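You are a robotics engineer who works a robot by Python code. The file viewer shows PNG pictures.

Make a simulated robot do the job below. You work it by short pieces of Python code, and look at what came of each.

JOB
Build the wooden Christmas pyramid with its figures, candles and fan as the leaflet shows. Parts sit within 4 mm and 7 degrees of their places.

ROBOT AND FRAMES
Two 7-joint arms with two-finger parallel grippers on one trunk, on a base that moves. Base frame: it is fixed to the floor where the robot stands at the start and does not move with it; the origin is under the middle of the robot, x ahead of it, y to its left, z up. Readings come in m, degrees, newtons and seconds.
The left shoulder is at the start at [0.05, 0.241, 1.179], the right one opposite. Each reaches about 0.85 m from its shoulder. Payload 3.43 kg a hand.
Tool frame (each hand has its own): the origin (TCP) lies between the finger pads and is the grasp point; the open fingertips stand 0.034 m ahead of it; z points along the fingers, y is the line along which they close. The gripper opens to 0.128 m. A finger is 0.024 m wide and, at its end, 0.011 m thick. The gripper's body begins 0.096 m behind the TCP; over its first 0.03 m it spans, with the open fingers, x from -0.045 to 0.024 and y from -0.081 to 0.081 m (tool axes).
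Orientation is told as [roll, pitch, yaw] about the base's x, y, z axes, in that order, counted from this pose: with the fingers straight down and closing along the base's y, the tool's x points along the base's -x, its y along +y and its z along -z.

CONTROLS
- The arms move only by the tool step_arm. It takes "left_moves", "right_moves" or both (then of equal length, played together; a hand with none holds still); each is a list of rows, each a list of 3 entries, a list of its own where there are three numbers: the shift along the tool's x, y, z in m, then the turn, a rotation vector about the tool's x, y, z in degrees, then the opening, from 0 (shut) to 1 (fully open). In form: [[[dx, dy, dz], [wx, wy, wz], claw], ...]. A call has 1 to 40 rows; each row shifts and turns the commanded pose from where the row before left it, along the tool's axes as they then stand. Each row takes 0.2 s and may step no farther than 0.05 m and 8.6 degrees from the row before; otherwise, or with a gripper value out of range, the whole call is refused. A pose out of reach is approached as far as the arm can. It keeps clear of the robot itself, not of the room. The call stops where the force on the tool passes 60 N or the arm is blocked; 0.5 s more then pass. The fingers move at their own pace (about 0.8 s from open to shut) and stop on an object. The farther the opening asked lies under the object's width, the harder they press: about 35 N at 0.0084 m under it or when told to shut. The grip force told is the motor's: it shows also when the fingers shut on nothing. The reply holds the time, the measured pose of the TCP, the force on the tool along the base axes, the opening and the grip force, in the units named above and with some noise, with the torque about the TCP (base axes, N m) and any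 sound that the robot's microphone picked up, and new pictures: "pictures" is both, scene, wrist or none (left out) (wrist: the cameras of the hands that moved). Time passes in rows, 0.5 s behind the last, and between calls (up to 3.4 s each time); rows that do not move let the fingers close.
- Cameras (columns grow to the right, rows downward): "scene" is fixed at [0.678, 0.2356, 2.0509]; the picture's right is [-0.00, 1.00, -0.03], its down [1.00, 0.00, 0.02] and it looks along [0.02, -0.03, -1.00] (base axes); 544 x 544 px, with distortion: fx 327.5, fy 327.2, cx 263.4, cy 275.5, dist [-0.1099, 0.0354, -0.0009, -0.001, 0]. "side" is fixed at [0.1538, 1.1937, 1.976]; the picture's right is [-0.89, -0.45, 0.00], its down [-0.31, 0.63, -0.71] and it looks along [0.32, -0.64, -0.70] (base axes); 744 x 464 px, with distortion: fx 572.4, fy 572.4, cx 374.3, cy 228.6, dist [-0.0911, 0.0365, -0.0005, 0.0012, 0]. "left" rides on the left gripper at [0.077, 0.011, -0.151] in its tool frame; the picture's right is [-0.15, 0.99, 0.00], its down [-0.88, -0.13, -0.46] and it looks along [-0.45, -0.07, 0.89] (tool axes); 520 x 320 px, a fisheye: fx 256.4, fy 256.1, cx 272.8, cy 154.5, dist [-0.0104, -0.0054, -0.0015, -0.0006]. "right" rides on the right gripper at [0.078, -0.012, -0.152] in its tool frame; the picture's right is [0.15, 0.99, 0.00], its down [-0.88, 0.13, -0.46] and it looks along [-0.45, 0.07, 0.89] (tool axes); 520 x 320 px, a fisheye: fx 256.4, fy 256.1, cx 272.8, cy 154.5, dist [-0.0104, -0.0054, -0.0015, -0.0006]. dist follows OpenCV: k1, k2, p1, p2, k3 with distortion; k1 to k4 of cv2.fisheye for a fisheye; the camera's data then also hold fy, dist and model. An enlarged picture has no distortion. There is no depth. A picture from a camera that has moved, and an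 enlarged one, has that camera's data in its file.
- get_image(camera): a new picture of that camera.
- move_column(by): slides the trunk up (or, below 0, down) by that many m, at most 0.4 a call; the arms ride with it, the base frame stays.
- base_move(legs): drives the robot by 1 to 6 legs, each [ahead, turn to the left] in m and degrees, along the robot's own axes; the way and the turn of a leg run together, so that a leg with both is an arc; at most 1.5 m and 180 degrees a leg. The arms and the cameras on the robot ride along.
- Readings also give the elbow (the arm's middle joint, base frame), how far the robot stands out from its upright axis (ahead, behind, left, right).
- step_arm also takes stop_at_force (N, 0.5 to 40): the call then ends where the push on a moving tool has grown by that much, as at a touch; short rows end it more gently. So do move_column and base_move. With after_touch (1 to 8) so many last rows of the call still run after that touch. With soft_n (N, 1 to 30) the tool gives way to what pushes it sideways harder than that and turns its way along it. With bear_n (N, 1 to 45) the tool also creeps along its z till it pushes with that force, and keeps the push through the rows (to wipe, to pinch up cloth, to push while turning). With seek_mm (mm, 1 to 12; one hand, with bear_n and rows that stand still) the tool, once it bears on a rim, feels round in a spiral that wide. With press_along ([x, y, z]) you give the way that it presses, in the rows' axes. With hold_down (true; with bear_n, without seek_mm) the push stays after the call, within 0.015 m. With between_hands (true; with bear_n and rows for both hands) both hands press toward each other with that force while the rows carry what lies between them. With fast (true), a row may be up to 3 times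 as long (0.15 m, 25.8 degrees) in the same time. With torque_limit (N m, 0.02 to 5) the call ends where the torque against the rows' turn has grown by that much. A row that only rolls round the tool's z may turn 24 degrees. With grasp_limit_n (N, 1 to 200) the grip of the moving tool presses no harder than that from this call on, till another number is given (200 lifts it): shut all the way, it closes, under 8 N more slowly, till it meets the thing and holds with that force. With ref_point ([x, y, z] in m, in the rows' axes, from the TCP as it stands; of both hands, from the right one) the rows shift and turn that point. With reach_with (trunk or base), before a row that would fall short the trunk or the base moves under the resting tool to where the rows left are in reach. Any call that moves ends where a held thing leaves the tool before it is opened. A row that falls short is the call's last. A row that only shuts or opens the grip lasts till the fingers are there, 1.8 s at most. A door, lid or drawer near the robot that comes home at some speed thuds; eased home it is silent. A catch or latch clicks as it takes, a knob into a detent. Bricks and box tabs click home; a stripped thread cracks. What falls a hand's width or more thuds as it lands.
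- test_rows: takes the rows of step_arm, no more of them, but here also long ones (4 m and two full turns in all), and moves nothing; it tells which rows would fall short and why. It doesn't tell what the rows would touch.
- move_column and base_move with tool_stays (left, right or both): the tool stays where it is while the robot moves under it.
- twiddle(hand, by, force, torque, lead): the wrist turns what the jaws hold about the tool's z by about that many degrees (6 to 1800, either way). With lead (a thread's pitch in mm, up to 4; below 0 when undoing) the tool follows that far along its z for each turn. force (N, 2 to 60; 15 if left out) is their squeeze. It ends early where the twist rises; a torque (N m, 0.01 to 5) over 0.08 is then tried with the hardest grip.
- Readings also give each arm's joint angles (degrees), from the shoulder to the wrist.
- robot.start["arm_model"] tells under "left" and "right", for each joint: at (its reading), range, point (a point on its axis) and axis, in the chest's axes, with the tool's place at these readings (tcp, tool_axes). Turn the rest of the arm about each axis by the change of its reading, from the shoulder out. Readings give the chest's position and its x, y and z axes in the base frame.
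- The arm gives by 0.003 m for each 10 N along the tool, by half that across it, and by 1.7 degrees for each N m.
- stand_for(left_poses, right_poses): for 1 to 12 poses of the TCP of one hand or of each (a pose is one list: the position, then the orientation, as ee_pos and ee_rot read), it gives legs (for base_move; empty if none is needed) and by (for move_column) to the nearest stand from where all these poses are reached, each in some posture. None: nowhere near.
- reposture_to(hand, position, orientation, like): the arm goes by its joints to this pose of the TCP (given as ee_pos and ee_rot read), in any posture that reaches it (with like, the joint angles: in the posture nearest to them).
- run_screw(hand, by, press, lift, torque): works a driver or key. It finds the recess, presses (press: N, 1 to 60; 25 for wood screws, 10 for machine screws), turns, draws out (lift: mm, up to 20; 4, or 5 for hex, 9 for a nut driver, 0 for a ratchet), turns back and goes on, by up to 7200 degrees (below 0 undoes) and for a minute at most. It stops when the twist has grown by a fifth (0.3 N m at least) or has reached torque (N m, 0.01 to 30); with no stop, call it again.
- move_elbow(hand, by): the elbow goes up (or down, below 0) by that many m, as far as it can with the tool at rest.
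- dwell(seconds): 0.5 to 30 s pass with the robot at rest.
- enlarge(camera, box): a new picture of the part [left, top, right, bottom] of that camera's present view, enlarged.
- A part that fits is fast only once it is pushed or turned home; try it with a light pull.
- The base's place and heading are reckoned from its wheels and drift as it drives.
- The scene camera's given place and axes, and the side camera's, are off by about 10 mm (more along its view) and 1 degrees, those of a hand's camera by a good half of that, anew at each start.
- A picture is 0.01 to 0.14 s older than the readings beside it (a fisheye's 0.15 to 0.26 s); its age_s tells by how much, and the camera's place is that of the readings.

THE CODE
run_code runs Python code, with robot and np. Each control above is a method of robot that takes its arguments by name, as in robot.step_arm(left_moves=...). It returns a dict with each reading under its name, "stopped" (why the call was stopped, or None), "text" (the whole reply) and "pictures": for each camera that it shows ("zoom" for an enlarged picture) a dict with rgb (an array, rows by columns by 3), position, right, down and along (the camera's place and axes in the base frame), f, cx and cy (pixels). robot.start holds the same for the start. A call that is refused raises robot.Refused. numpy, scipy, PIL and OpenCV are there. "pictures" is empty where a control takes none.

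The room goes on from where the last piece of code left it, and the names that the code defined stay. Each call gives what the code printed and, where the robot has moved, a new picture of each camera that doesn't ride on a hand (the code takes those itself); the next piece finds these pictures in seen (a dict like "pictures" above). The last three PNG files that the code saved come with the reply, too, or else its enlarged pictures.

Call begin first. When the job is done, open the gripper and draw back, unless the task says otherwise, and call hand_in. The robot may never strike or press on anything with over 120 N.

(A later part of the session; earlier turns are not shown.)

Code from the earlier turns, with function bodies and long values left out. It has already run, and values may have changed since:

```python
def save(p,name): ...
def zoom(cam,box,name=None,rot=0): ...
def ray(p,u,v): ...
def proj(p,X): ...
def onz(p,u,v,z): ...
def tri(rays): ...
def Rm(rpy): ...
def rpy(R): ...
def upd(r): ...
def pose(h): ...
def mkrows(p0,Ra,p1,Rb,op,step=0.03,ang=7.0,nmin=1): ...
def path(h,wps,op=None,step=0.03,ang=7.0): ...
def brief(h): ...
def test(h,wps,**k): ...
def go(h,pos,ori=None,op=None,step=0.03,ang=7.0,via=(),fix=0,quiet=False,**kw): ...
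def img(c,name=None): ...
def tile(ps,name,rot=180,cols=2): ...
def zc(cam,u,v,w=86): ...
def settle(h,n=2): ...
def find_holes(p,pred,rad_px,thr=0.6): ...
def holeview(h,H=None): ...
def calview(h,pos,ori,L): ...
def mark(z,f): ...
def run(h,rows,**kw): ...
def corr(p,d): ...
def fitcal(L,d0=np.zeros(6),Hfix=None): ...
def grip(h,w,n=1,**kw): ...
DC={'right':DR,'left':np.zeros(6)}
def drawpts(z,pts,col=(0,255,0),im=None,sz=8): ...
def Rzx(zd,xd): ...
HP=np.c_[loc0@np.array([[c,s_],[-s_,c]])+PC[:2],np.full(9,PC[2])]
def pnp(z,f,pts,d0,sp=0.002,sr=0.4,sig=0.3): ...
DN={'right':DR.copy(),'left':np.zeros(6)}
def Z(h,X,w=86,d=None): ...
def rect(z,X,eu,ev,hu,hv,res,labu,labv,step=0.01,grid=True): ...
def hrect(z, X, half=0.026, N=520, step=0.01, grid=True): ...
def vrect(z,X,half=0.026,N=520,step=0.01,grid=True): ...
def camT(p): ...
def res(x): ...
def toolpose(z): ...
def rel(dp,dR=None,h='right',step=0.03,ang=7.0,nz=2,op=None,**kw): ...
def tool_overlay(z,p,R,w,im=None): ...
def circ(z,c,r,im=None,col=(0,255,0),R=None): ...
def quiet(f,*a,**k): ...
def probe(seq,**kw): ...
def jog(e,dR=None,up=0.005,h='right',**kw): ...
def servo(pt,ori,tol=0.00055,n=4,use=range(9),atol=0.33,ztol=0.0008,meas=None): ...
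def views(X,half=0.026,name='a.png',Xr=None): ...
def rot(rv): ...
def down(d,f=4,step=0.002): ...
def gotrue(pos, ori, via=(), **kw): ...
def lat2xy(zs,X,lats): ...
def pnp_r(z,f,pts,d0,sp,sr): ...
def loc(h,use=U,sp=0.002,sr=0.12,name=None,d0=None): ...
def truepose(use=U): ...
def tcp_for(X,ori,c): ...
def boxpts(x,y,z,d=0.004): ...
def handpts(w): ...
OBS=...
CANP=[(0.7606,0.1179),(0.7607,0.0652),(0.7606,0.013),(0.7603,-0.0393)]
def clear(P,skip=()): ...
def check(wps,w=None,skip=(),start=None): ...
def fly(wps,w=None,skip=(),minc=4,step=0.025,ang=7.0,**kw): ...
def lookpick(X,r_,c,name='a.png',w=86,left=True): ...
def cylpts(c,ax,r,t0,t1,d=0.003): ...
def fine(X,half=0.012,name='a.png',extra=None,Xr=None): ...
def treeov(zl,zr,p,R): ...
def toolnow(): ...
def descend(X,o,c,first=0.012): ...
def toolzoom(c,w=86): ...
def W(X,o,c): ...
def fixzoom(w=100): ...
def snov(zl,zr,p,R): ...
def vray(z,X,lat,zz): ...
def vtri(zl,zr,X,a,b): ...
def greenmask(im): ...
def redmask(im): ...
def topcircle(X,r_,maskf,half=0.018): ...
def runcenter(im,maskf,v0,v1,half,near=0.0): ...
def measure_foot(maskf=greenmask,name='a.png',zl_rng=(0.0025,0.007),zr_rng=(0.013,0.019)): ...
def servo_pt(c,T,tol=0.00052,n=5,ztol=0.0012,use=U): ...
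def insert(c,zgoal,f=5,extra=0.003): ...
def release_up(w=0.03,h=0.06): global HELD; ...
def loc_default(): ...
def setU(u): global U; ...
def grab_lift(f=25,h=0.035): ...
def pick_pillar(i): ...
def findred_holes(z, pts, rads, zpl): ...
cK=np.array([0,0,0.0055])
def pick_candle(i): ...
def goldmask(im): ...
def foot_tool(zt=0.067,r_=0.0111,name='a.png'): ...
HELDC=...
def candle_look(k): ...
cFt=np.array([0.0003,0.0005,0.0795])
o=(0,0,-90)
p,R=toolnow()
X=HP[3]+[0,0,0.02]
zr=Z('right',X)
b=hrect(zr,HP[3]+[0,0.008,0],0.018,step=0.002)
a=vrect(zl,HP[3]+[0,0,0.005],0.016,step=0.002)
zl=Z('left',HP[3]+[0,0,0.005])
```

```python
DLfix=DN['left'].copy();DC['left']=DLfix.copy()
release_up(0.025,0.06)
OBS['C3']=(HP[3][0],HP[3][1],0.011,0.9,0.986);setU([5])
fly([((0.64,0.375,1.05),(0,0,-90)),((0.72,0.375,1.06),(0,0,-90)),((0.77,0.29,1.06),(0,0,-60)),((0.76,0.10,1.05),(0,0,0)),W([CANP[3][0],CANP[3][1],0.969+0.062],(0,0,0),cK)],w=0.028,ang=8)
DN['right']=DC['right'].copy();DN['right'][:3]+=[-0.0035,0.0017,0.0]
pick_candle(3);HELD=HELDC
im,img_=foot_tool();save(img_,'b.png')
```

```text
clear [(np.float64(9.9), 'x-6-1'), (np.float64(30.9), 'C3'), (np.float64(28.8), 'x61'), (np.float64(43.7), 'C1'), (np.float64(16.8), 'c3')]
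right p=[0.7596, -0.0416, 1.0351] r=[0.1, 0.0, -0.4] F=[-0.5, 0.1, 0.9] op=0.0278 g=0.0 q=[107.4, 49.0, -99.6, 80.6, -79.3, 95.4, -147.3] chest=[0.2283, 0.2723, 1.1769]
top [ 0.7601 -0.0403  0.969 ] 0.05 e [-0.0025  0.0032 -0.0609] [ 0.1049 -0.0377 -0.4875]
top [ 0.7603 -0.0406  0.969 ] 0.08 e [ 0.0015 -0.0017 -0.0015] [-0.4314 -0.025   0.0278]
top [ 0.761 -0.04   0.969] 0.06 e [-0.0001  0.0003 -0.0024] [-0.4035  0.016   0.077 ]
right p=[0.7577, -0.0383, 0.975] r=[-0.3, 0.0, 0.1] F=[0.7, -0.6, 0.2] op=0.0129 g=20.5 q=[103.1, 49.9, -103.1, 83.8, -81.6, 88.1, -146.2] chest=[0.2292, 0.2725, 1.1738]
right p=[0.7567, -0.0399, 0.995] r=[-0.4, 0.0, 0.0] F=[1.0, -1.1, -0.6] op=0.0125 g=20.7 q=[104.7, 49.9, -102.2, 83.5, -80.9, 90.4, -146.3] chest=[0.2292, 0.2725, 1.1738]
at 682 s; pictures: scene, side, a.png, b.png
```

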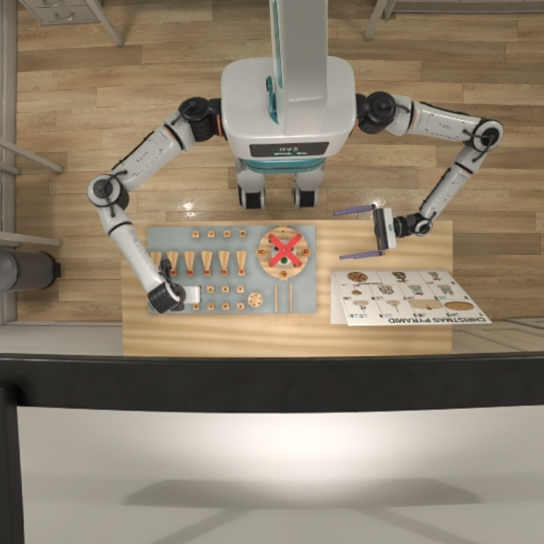

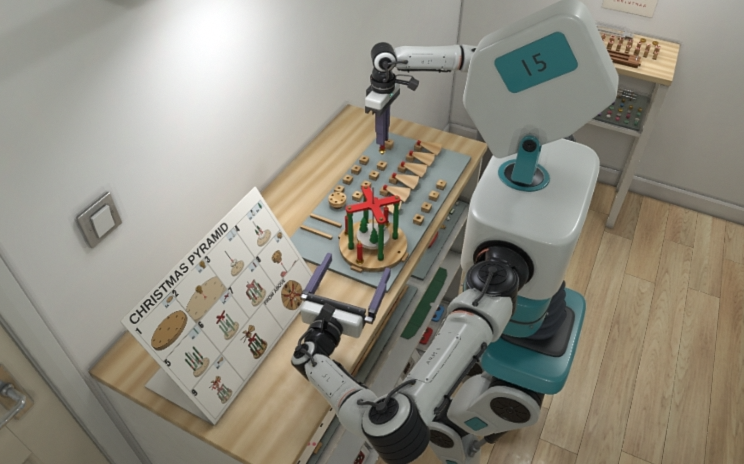

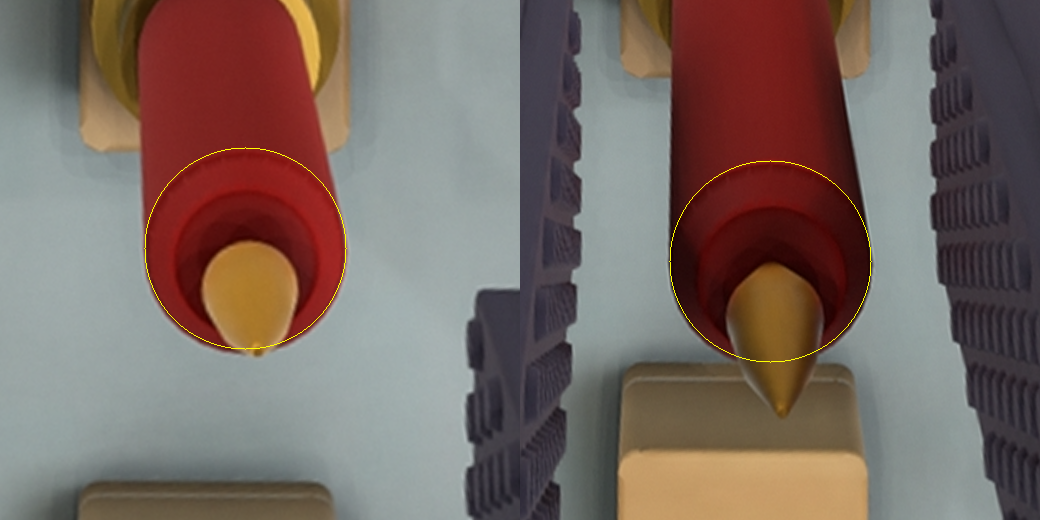

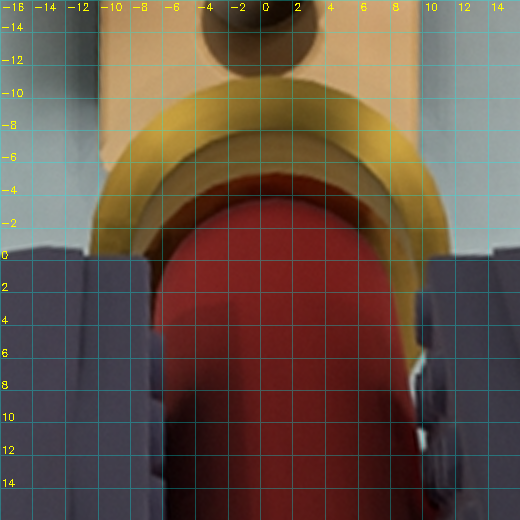

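```python
cFt=np.array([0.0002,0.0006,0.080]);o=(0,0,0)
fly([W([0.74,0.0,0.96],o,cFt),W([0.60,0.10,0.96],o,cFt),W([0.54,0.19,0.955],o,cFt),W([0.535,0.265,0.95],o,cFt),W(HP[5]+[0,0,0.038],o,cFt)],step=0.015,ang=6)
servo_pt(cFt,HP[5]+[0,0,0.038],ztol=0.002)
zr=Z('right',HP[5]+[-0.01,0,0]);b=hrect(zr,[0.548,0.27,0.8995],0.02,step=0.002)
DR5=DN['right'].copy()
rel([0,0,-0.034],step=0.006,nz=3)
DN['right']=DR5
zr2=Z('right',HP[5]+[-0.01,0,0]);b2=hrect(zr2,[0.548,0.27,0.8995],0.02,step=0.002);p,R=toolpose(zr2);print('tip',p+R@cFt)
zl=Z('left',HP[5]+[0,0,0.005]);tile([b,b2,vrect(zl,HP[5]+[0,0,0.005],0.016,step=0.002)],'a.png',cols=3)
```

```text
clear [(np.float64(49.8), 'b2'), (np.float64(35.0), 'bb1'), (np.float64(29.0), 'x-61'), (np.float64(29.5), 'x-61'), (np.float64(15.4), 'x-61')]
right p=[0.5579, 0.2677, 1.0236] r=[0.6, 0.0, 0.1] F=[0.4, -0.2, 0.1] op=0.0125 g=19.6 q=[112.1, 17.1, -95.4, 113.3, -70.0, 82.6, -85.0] chest=[0.2291, 0.2719, 1.1783]
  err mm [ 2.47  1.42 -1.57] rpy [0.44 0.02 0.03] 1 0.01
  err mm [-0.23 -0.96 -0.82] rpy [ 0.5  -0.02  0.07] 1 0.0
  err mm [ 0.06 -0.01 -1.43] rpy [ 0.42 -0.    0.01] 1 0.01
tip [0.5583 0.2694 0.91  ]
at 693 s; pictures: scene, side, a.png
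```

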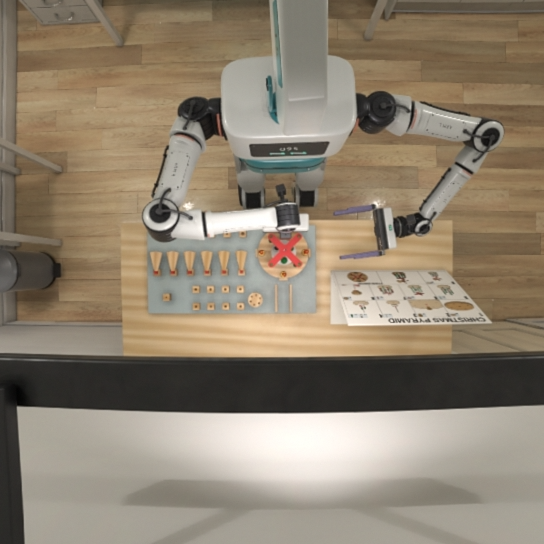

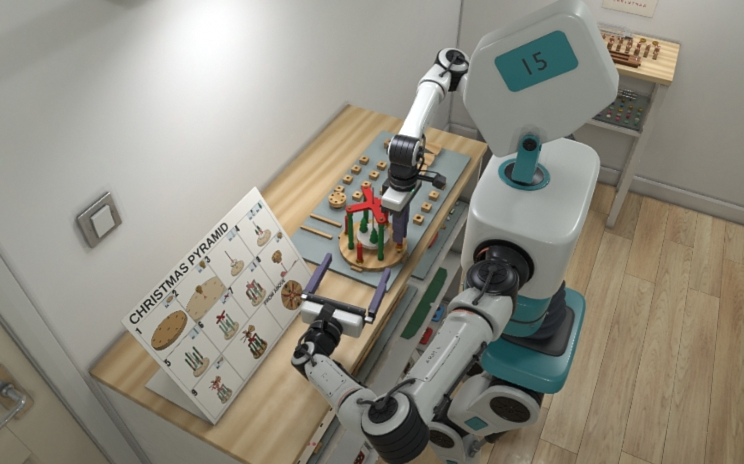

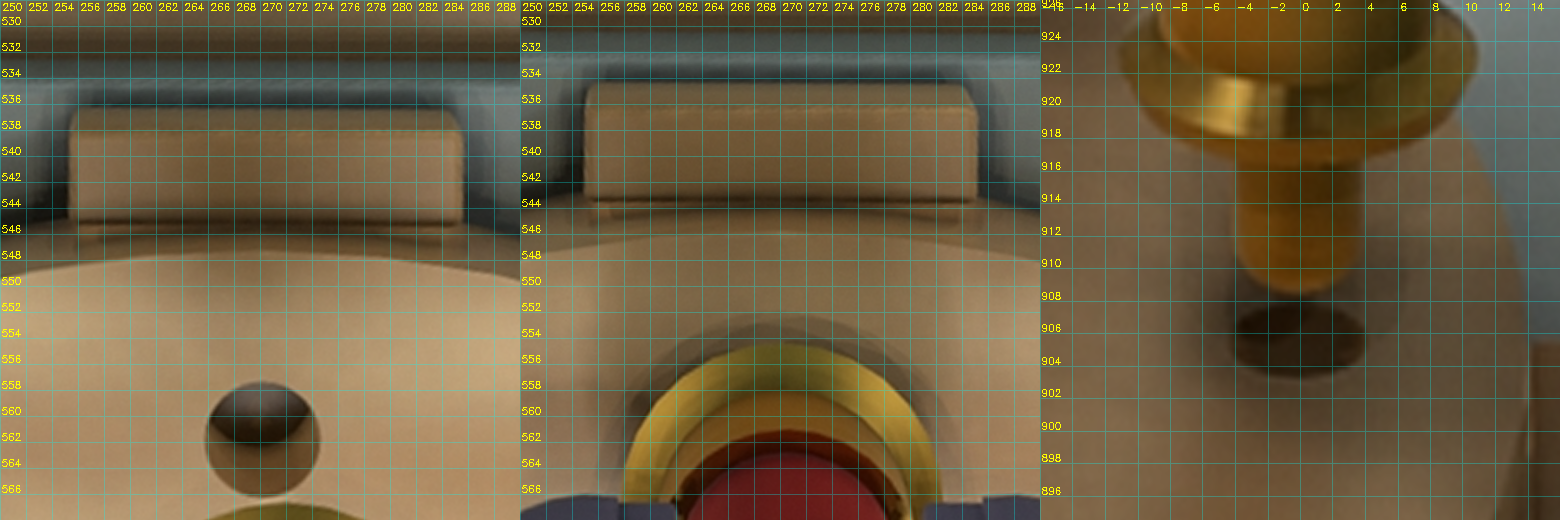

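```python
brief('right')
import inspect
down(0.018,f=5,step=0.0015)
brief('right')
zl=Z('left',np.array([HP[5][0],HP[5][1],0.925]),0.05)
```

```text
   >> stopped in row 13 (right hand): the force on the tool changed by as much as was asked; the commanded pose now lies on the row's line, as far along as the tool got
STOPPED stopped in row 13 (right hand): the force on the tool changed by as much as was asked; the commanded pose now lies on the row's line, as far along as the tool got
right p=[0.5619, 0.2673, 0.9757] r=[0.6, 0.0, 0.1] F=[0.1, 0.1, 0.0] op=0.0125 g=19.4 q=[108.2, 16.2, -100.6, 114.5, -76.0, 77.7, -83.7] chest=[0.2288, 0.2724, 1.1762] [-0.04, -0.02, -0.01]
at 697 s; pictures: scene, side, 1670_zoom.png
```

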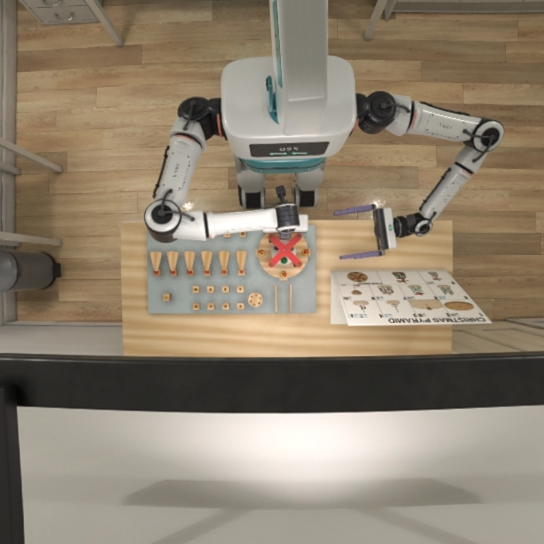

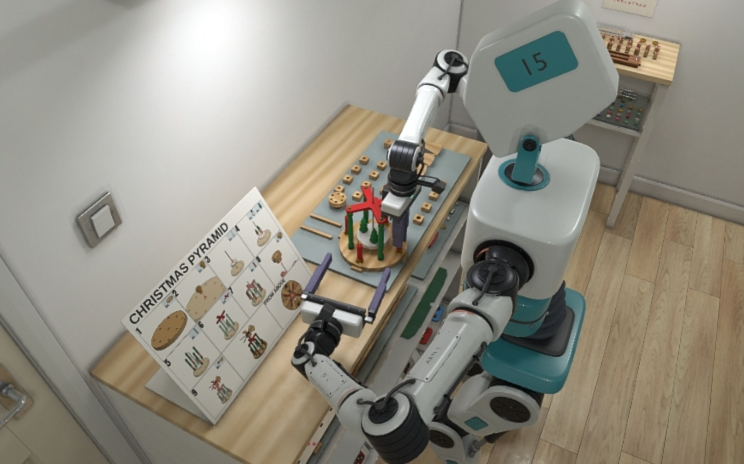

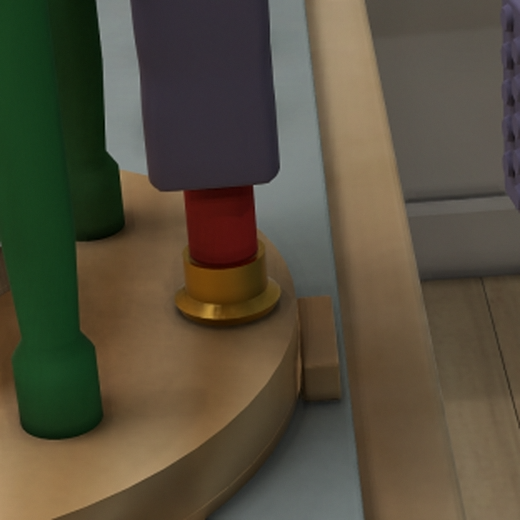

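```python
release_up(0.025,0.09)
OBS['C5']=(HP[5][0],HP[5][1],0.011,0.9,0.986)
print(brief('right'))
zl=Z('left',np.array([HP[5][0],HP[5][1],0.945]),110)
print(OBS.keys())
print(DC,DN)
```

```text
right p=[0.5608, 0.2667, 1.0651] r=[0.6, 0.0, 0.0] F=[0.0, -0.1, -0.7] op=0.0248 g=0.0 q=[115.1, 17.4, -91.4, 110.0, -65.4, 87.2, -87.1] chest=[0.2288, 0.2724, 1.1762]
dict_keys(['shaft', 'disc', 'plate', 'hub', 'b0', 'bb0', 'b1', 'bb1', 'b2', 'bb2', 'b3', 'bb3', 'b4', 'bb4', 'b5', 'bb5', 't0', 'h0', 'h1', 'h2', 'h3', 't1', 'shaftlo', 't2', 'P8', 'P6', 'P4', 'P2', 'rails', 'x-61', 'x-6-1', 'x-51', 'x-5-1', 'x-41', 'x-4-1', 'x-31', 'x-3-1', 'x-21', 'x-2-1', 'x-11', 'x-1-1', 'x01', 'x0-1', 'x11', 'x1-1', 'x21', 'x2-1', 'x31', 'x3-1', 'x41', 'x4-1', 'x51', 'x5-1', 'x61', 'x6-1', 'C7', 'C1', 'C3', 'C5'])
{'right': array([ 0.0042, -0.0016,  0.0087,  0.0058,  0.0002, -0.0019]), 'left': array([ 0.0017,  0.0024, -0.0222, -0.0057,  0.0069, -0.0003])} {'right': array([ 0.004 , -0.0035,  0.0083,  0.0063,  0.0002, -0.0019]), 'left': array([ 0.0017,  0.0024, -0.0222, -0.0057,  0.0069, -0.0003])}
at 700 s; pictures: scene, side, 1675_zoom.png
```

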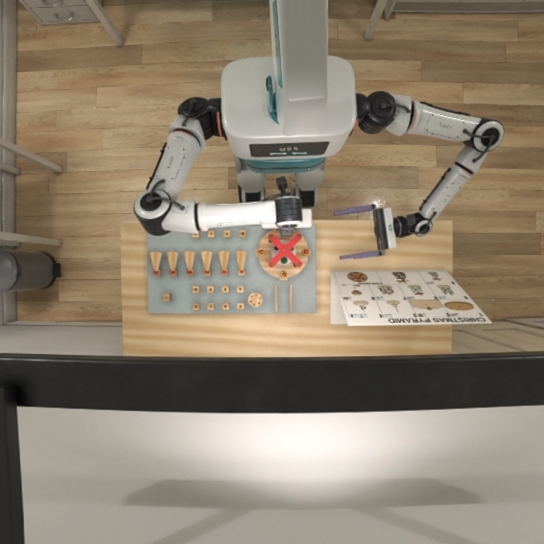

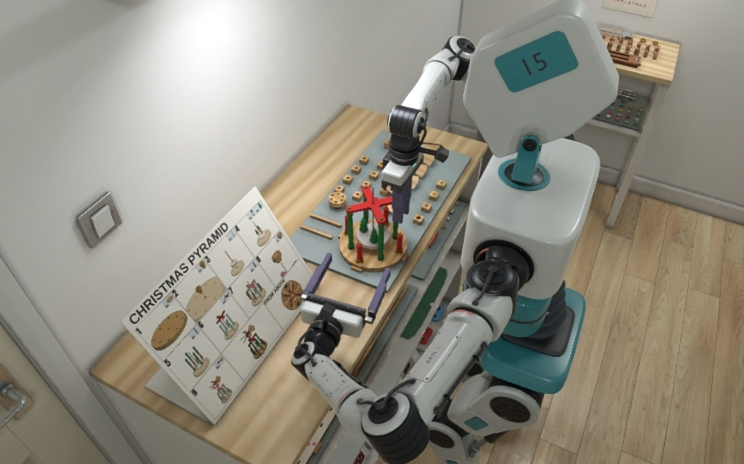

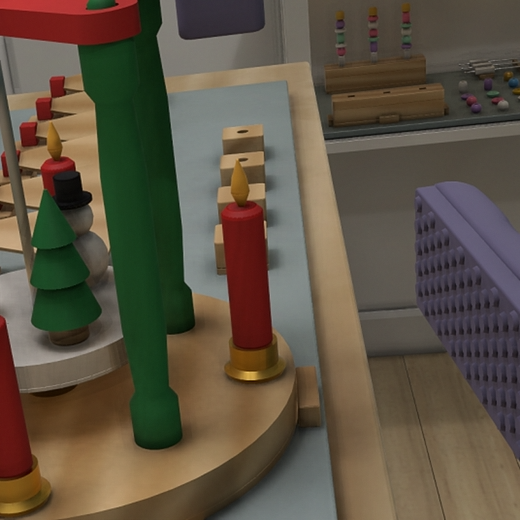

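```python
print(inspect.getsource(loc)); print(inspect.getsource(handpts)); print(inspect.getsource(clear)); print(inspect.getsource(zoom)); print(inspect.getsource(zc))
fly([([0.56,0.267,1.16],[0,0,0]),([0.60,0.17,1.16],[0,0,0]),([0.78,0.1725,1.03],[0,0,0])],w=0.075)
z=Z('right',[0.7985,0.1725,0.9195],86)
zs=robot.enlarge(camera='side',box=[225,250,325,350])['pictures']['zoom']
tile([hrect(z,[0.7985,0.1725,0.9195],0.035),zs['rgb']],'a.png')
```

```text
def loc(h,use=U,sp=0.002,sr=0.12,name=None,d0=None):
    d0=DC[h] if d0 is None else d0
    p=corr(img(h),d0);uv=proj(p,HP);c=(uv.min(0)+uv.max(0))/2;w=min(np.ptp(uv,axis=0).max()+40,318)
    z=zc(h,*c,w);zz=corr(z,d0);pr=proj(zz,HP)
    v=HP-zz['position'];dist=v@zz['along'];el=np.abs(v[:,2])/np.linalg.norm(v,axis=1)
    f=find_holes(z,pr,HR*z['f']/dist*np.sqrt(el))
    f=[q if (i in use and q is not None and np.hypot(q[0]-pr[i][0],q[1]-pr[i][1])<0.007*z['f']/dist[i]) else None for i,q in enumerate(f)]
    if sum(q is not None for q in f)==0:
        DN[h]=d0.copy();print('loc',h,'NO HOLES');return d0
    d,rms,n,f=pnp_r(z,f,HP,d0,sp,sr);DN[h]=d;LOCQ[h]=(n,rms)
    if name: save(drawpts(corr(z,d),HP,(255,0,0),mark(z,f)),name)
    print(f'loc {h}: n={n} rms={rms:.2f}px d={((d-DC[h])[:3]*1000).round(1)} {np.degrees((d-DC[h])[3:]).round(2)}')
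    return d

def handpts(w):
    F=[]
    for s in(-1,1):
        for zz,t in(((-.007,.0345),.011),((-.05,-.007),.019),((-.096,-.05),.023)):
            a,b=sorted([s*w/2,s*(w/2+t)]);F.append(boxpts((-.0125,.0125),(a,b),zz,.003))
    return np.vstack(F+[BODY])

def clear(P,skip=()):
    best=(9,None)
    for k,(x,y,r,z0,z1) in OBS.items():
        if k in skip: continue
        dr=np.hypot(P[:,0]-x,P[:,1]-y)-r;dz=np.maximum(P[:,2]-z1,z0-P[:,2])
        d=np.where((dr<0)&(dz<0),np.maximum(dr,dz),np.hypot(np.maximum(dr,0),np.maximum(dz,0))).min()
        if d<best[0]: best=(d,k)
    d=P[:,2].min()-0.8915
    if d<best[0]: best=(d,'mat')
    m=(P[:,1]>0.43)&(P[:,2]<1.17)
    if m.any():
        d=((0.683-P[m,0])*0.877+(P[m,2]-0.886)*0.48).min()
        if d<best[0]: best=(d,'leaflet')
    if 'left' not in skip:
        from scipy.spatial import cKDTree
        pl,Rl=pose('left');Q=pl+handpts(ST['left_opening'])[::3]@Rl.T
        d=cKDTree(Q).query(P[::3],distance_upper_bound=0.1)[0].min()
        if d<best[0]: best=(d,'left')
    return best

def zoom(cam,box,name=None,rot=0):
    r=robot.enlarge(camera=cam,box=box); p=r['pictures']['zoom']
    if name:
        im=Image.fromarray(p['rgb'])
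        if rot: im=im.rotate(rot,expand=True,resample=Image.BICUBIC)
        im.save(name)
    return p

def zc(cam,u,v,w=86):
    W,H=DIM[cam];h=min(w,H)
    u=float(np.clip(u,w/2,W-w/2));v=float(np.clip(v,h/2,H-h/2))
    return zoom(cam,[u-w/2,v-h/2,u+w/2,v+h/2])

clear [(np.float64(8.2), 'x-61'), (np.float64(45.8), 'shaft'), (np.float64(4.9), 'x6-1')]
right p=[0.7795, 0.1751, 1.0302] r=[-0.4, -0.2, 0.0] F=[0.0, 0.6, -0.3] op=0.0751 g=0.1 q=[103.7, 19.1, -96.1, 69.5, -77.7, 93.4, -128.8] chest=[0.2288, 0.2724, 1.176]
at 705 s; pictures: scene, side, a.png
```

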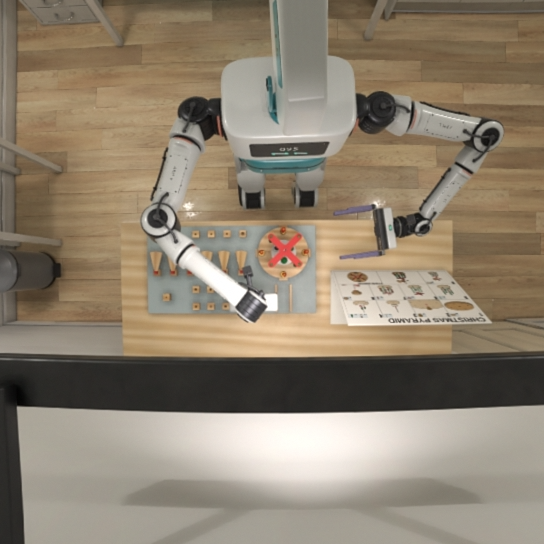

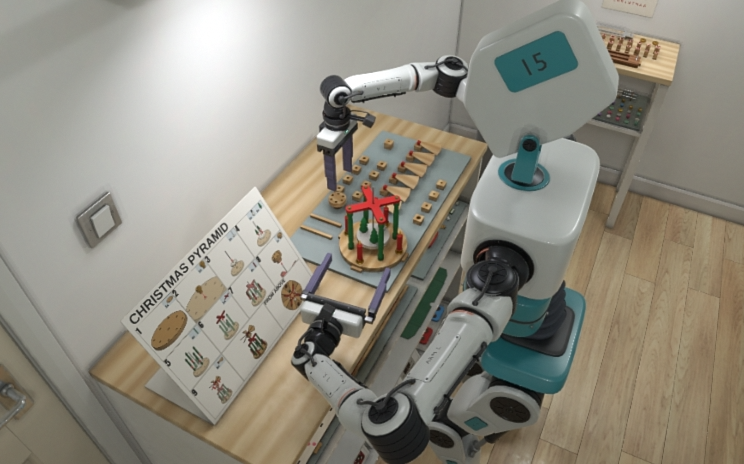

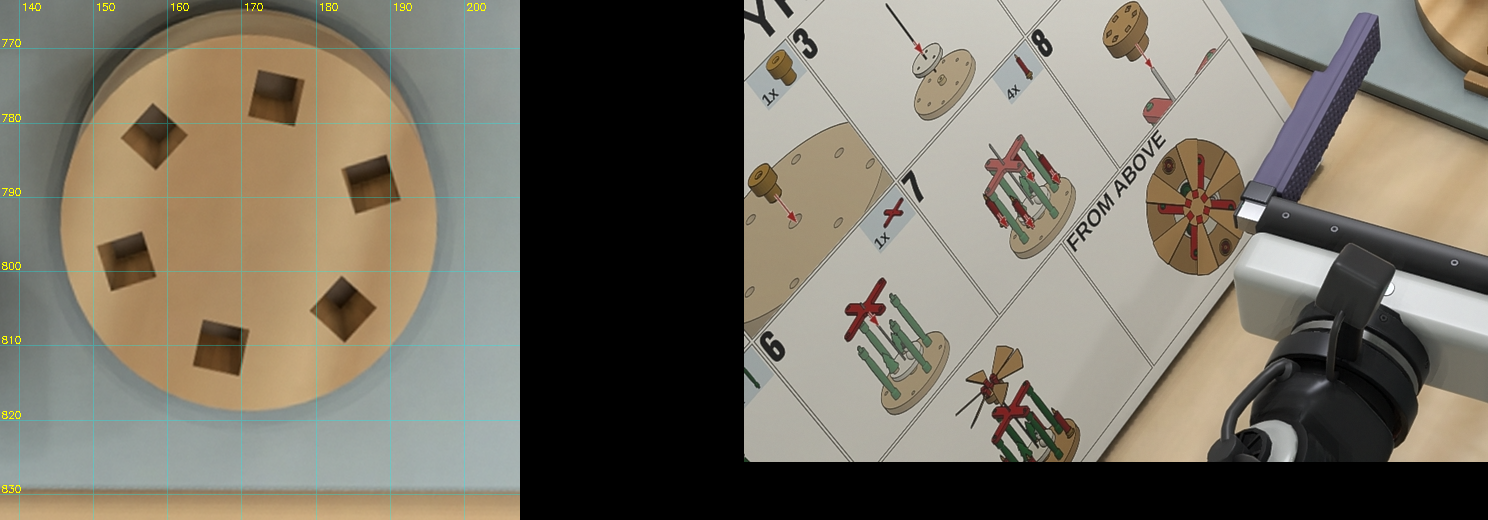

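```python
DN['right']=DC['right'].copy()
print({k:np.round(v,4).tolist() for k,v in OBS.items() if k in('hub','h0','h1','h2','h3','rails','b0','bb0','shaft')})
z1=Z('right',[0.796,0.172,0.9195],86)
fly([([0.796,0.172,0.975],[0,0,0])],w=0.066)
z2=Z('right',[0.796,0.172,0.9195],110)
p,R=toolpose(z2);print(p,rpy(R))
zl=Z('left',[0.796,0.172,0.915],86)
tile([hrect(z1,[0.796,0.172,0.9195],0.035),hrect(z2,[0.796,0.172,0.9195],0.035),z2,zl],'a.png')
```

```text
{'shaft': [0.635, 0.2697, 0.003, 1.0, 1.099], 'hub': [0.7985, 0.1725, 0.026, 0.8, 0.92], 'b0': [0.7, 0.1225, 0.008, 0.8, 0.919], 'bb0': [0.65, 0.1225, 0.027, 0.8, 0.925], 'h0': [0.565, 0.128, 0.016, 0.8, 0.906], 'h1': [0.565, 0.0752, 0.016, 0.8, 0.906], 'h2': [0.565, 0.0222, 0.016, 0.8, 0.906], 'h3': [0.565, -0.031, 0.016, 0.8, 0.906], 'rails': [0.795, 0.267, 0.055, 0.8, 0.9]}
clear [(np.float64(23.3), 'hub')]
right p=[0.7955, 0.1713, 0.976] r=[0.0, 0.1, -0.1] F=[0.2, 0.0, -0.3] op=0.0657 g=0.0 q=[98.3, 18.5, -97.8, 66.7, -80.7, 88.4, -131.3] chest=[0.2288, 0.2724, 1.176]
[0.7971 0.1731 0.9768] [ 0.1098 -0.007  -0.0493]
at 707 s; pictures: scene, side, a.png
```

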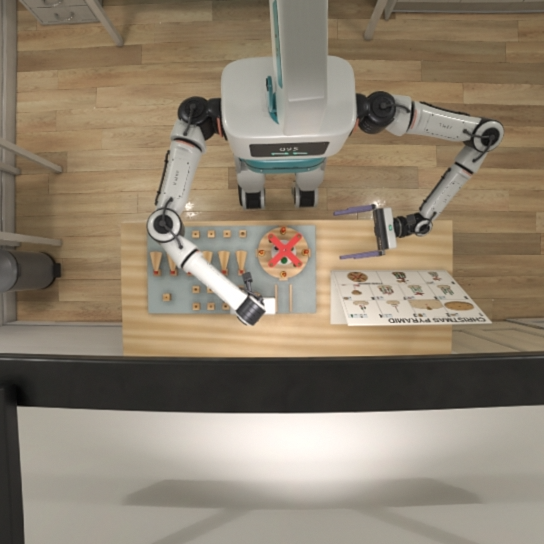

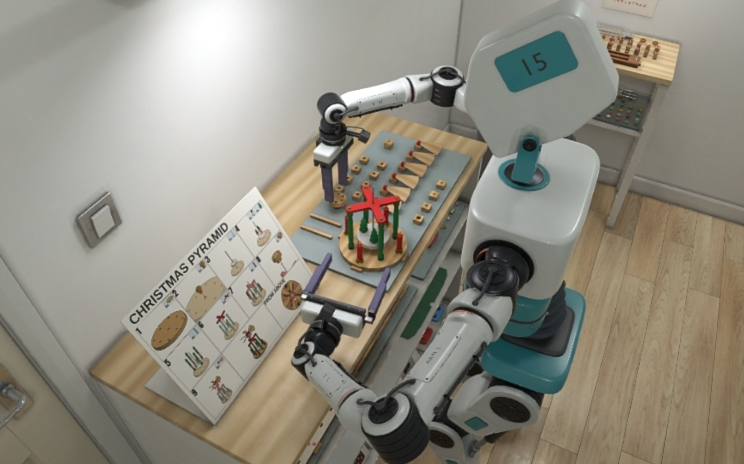

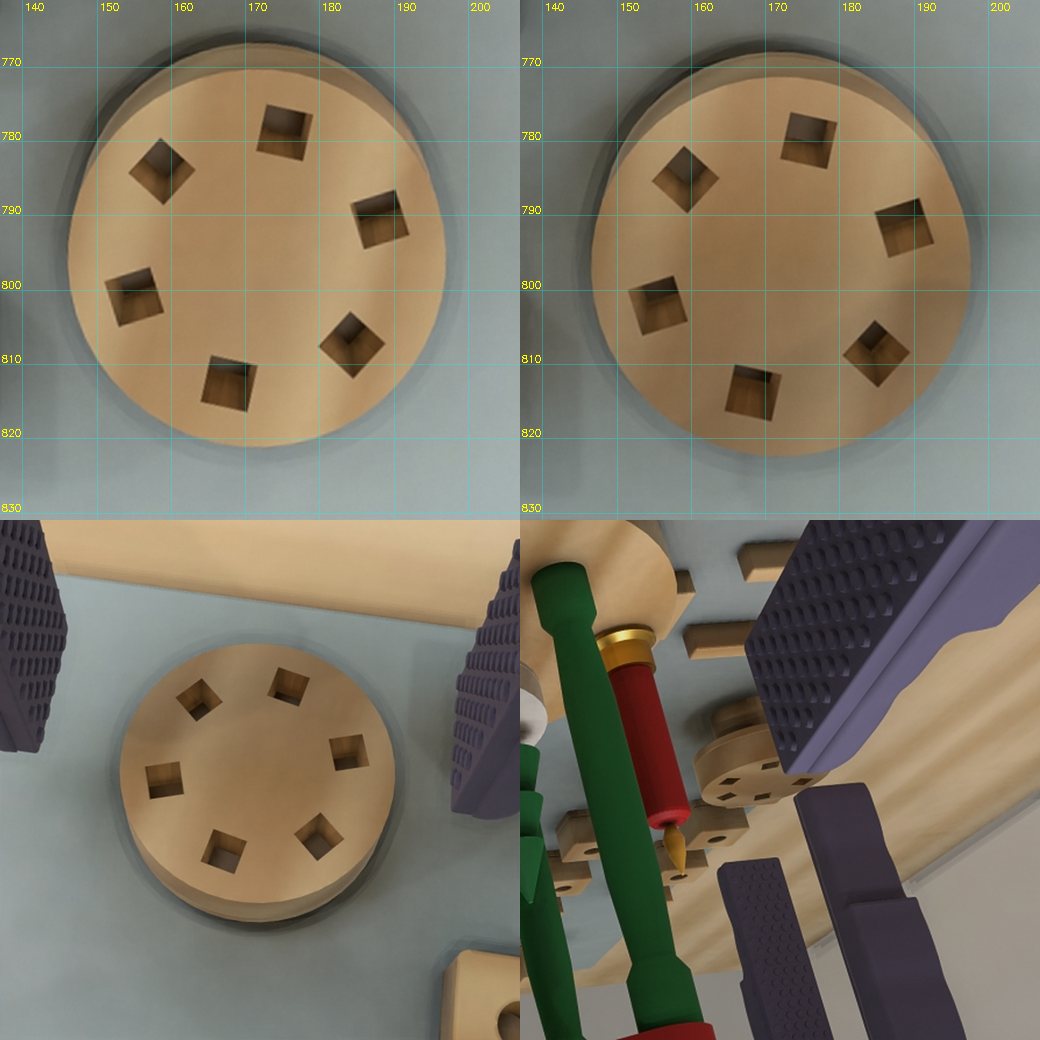

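```python
cH=np.array([0,0.0004,0.0255]);XH=np.array([0.795,0.1718,0.917])
grip('right',0.060)
descend(XH,[0,0,0],cH,first=0.018)
z2=Z('right',XH,110)
p,R=toolpose(z2);print(p,rpy(R),p+R@cH)
zl=Z('left',XH,86)
tile([hrect(z2,[0.795,0.1718,0.924],0.035),vrect(zl,XH,0.04),z2,zl],'a.png')
```

```text
e [-0.001  -0.0012 -0.0345]
e [-0.0012 -0.0017 -0.0171]
right p=[0.7967, 0.1716, 0.9411] r=[0.1, 0.0, 0.0] F=[0.5, -0.7, 0.1] op=0.0597 g=0.0 q=[96.2, 18.4, -100.7, 67.1, -81.1, 84.3, -131.2] chest=[0.2294, 0.2729, 1.1747]
[0.7962 0.1724 0.9408] [ 0.1128  0.05   -0.064 ] [0.7962 0.1728 0.9153]
at 711 s; pictures: scene, side, a.png
```

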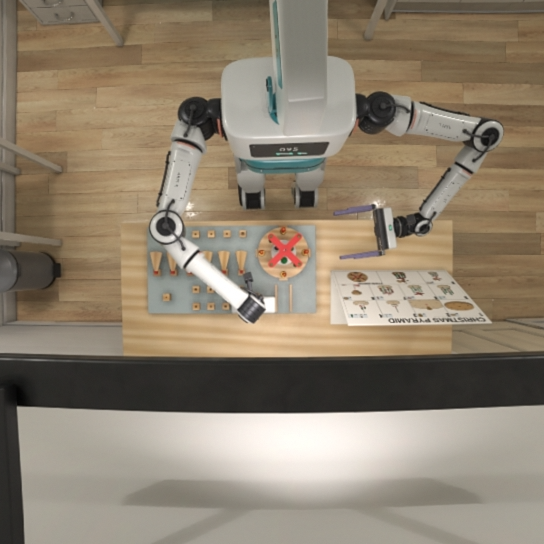

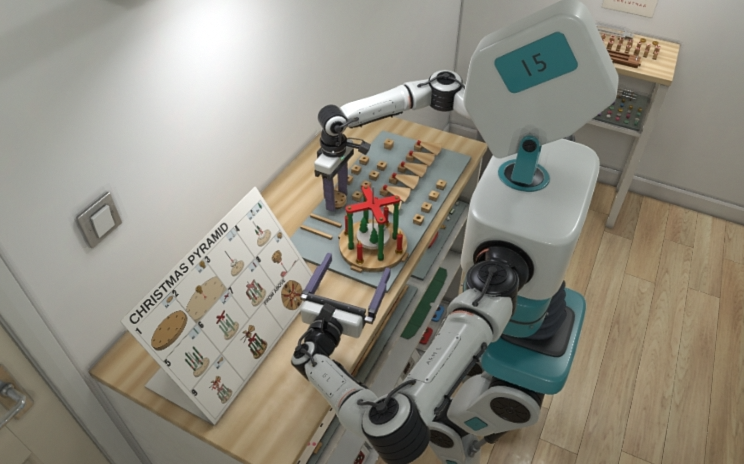

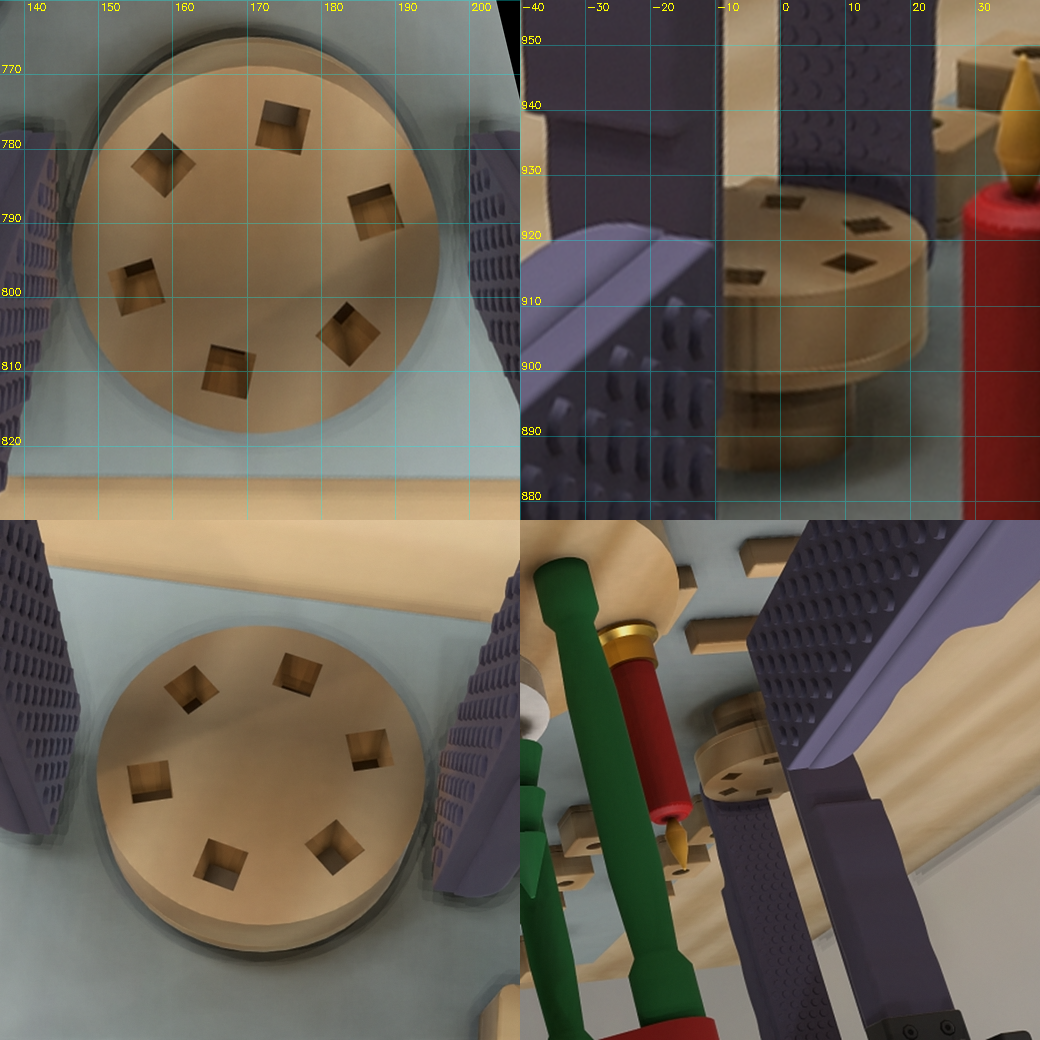

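```python
rel([-0.002,-0.0015,0],nz=3);print(brief('right'))
grab_lift(25,0.035)
del OBS['hub']
z2=Z('right',pose('right')[0]+[0,0,-0.018],110)
p,R=toolpose(z2);print(p,rpy(R))
X=p+R@np.array([0,0,0.0183])
zl=Z('left',X,86)
tile([hrect(z2,X,0.035),vrect(zl,X,0.04),z2,zl],'a.png');print(X)
```

```text
right p=[0.7935, 0.1704, 0.9414] r=[0.1, 0.0, 0.0] F=[-0.4, -0.2, -0.6] op=0.0597 g=0.0 q=[96.4, 19.0, -100.7, 68.0, -81.1, 84.3, -130.8] chest=[0.2294, 0.2729, 1.1747]
right p=[0.7935, 0.1706, 0.9413] r=[0.0, 0.0, -0.5] F=[-1.0, -0.3, -0.1] op=0.0484 g=21.1 q=[96.4, 19.0, -100.7, 68.0, -81.1, 84.3, -130.4] chest=[0.2294, 0.2729, 1.1747]
right p=[0.7927, 0.1695, 0.9596] r=[0.0, 0.0, -0.5] F=[0.0, 0.0, -0.4] op=0.0484 g=20.7 q=[97.9, 19.4, -99.9, 68.2, -80.3, 86.0, -130.5] chest=[0.2294, 0.2729, 1.1747]
[0.7937 0.1697 0.9968] [ 0.1235  0.0371 -0.4675]
[0.7937 0.1697 0.9785]
at 718 s; pictures: scene, side, a.png
```

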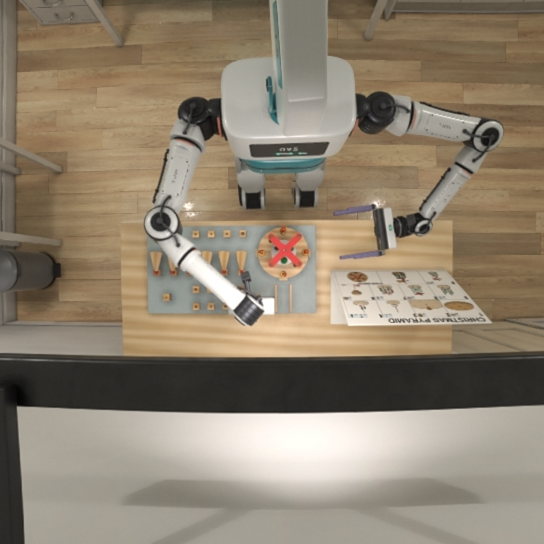

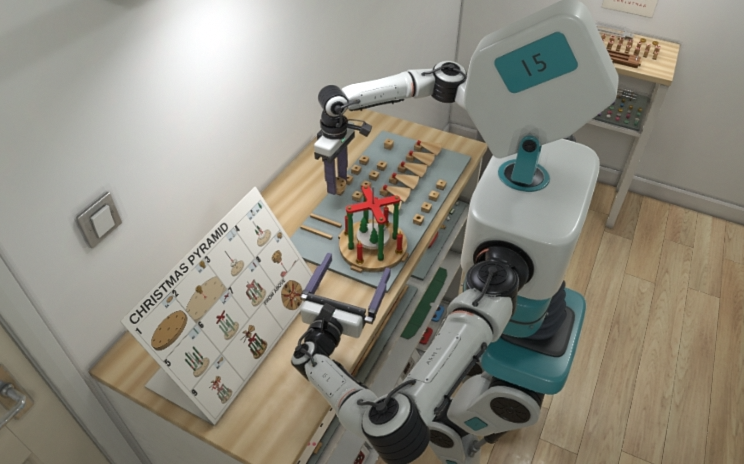

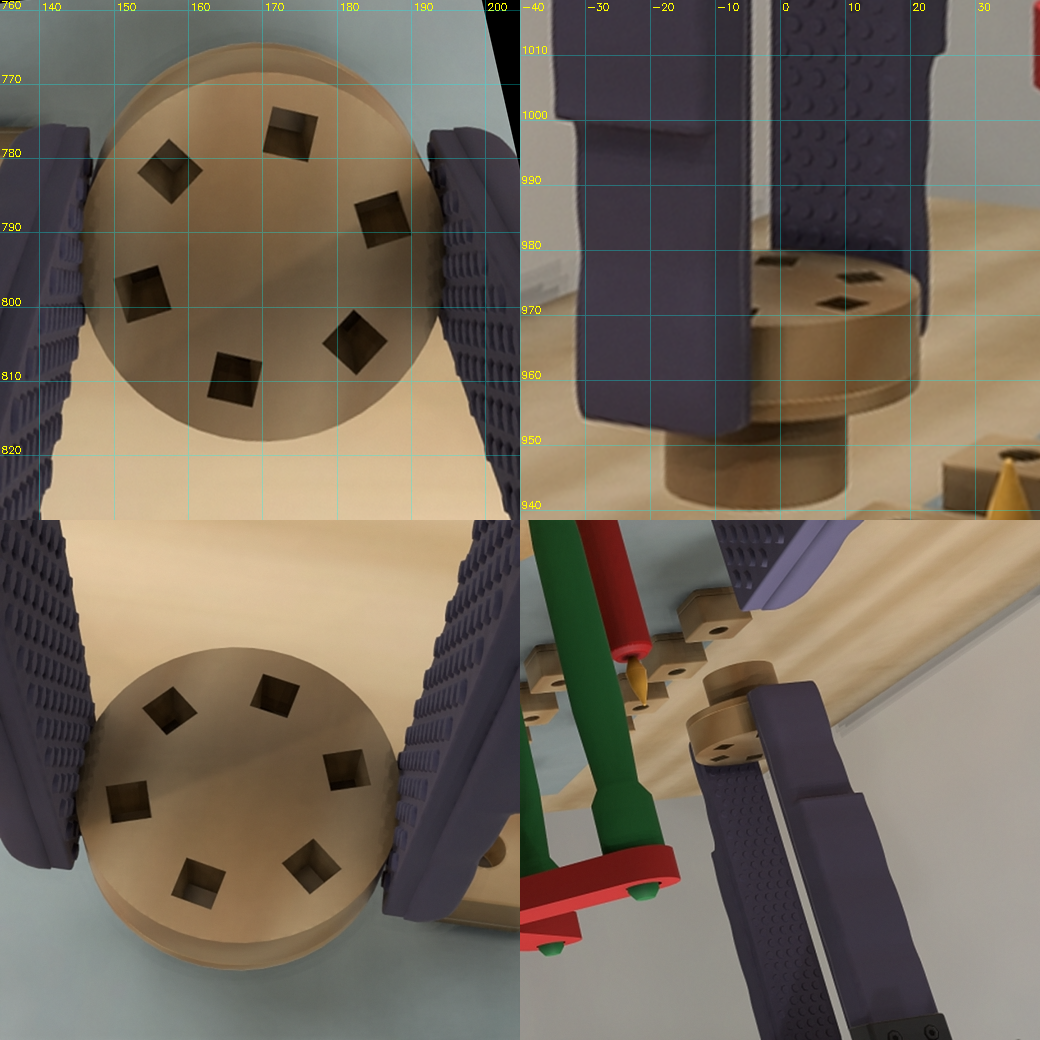

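```python
cT=np.array([0.0005,0.0004,0.0183]);cB=cT+[0,0,0.028]
HELD=np.vstack([cylpts(cT,[0,0,1],0.025,0,0.014),cylpts(cT,[0,0,1],0.014,0.014,0.028),cylpts(cT,[0,0,1],0.007,0.027,0.028),[cB]])
oH=[0,0,-17.9];TIP=np.array([0.635,0.2697,1.0985])
fly([([0.77,0.17,1.17],[0,0,0]),W(TIP+[0,0,0.02],oH,cB)],step=0.02,ang=4)
zl=Z('left',TIP+[0,0,0.012],86);zr=Z('right',TIP+[0,0,0.0],130)
p,R=toolpose(zr);print(p,rpy(R),p+R@cB)
tile([vrect(zl,TIP+[0,0,0.012],0.04),vrect(zr,TIP+[0,0,-0.02],0.06),zl,zr],'a.png')
```

```text
clear [(np.float64(58.5), 'rails'), (np.float64(19.5), 'shaft')]
right p=[0.6352, 0.2692, 1.1655] r=[0.1, 0.4, -17.8] F=[0.3, -0.1, 0.3] op=0.0484 g=21.2 q=[124.0, 12.7, -92.7, 84.3, -56.9, 97.9, -87.9] chest=[0.2299, 0.2719, 1.177]
[0.6342 0.2708 1.1647] [  0.1322   0.4666 -17.723 ] [0.6335 0.2715 1.1184]
at 723 s; pictures: scene, side, a.png
```

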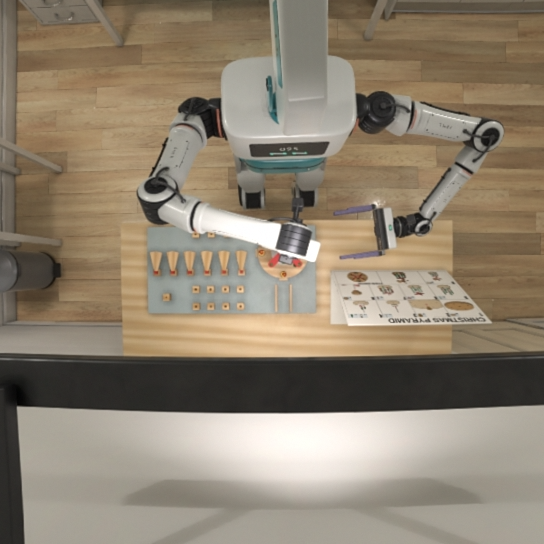

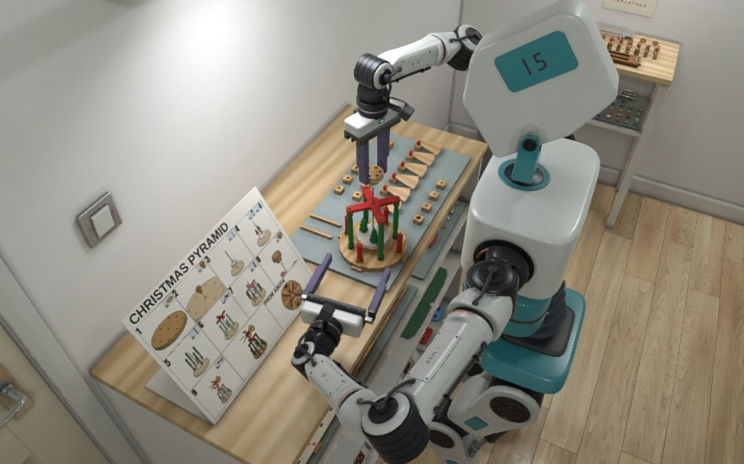

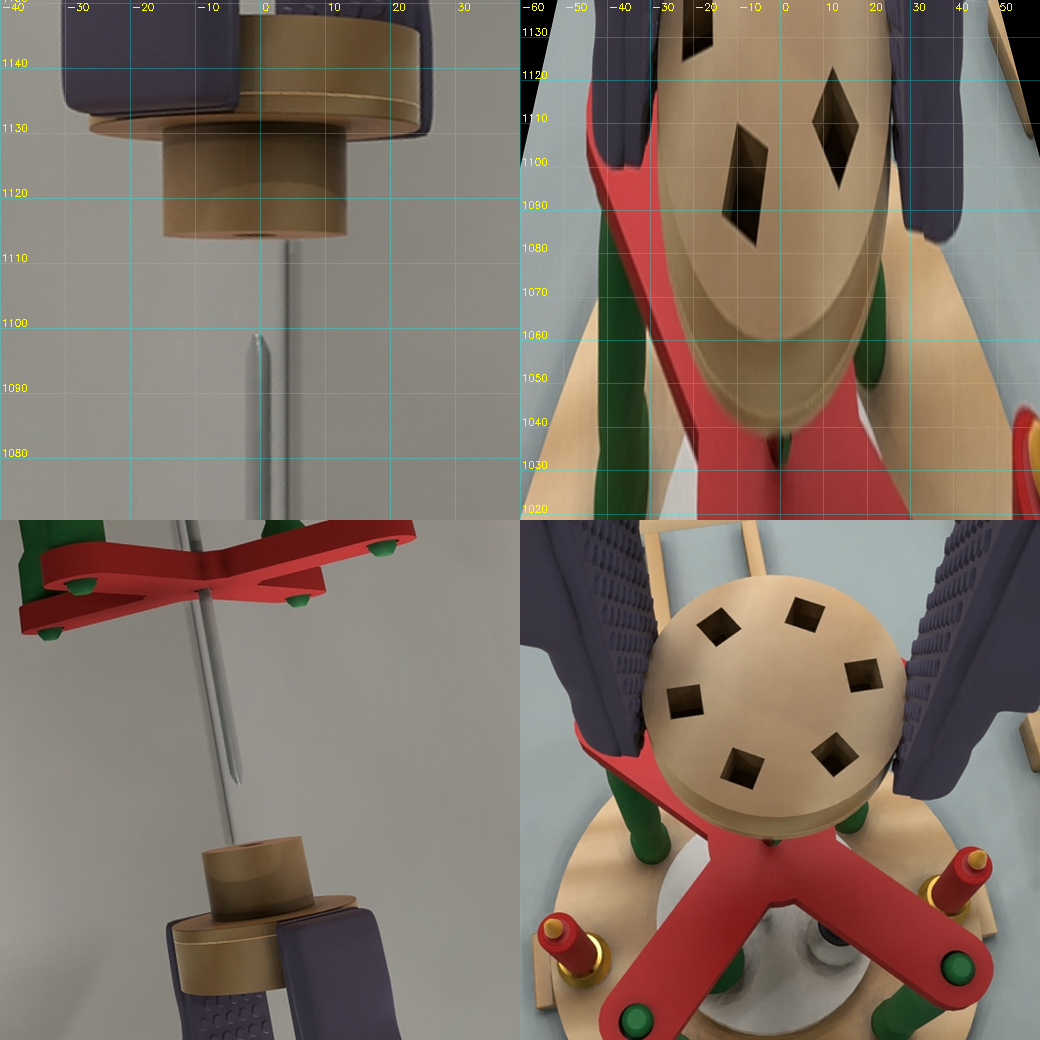

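```python
rel([0,-0.0013,-0.012],step=0.006,nz=3);print(brief('right'))
def hubfine(name='a.png'):
    zl=Z('left',TIP+[0,0,0.005],86);zr=Z('right',TIP+[0,0,-0.015],86)
    p,R=toolpose(zr);print(p,rpy(R),p+R@cB)
    tile([vrect(zl,TIP+[0,0,0.005],0.018,step=0.002),hrect(zr,p+R@cT,0.04,step=0.005),vrect(zr,TIP+[0,0,-0.05],0.02,step=0.002),zr],name)
    return zl,zr
zl,zr=hubfine()
```

```text
right p=[0.6356, 0.2692, 1.153] r=[0.1, 0.4, -17.8] F=[0.1, -0.6, -0.1] op=0.0484 g=20.5 q=[123.0, 13.2, -93.1, 86.1, -57.8, 96.6, -87.2] chest=[0.2299, 0.2719, 1.177]
[0.6337 0.2687 1.1527] [  0.0132   0.2979 -17.6991] [0.6331 0.2694 1.1064]
at 724 s; pictures: scene, side, a.png
```

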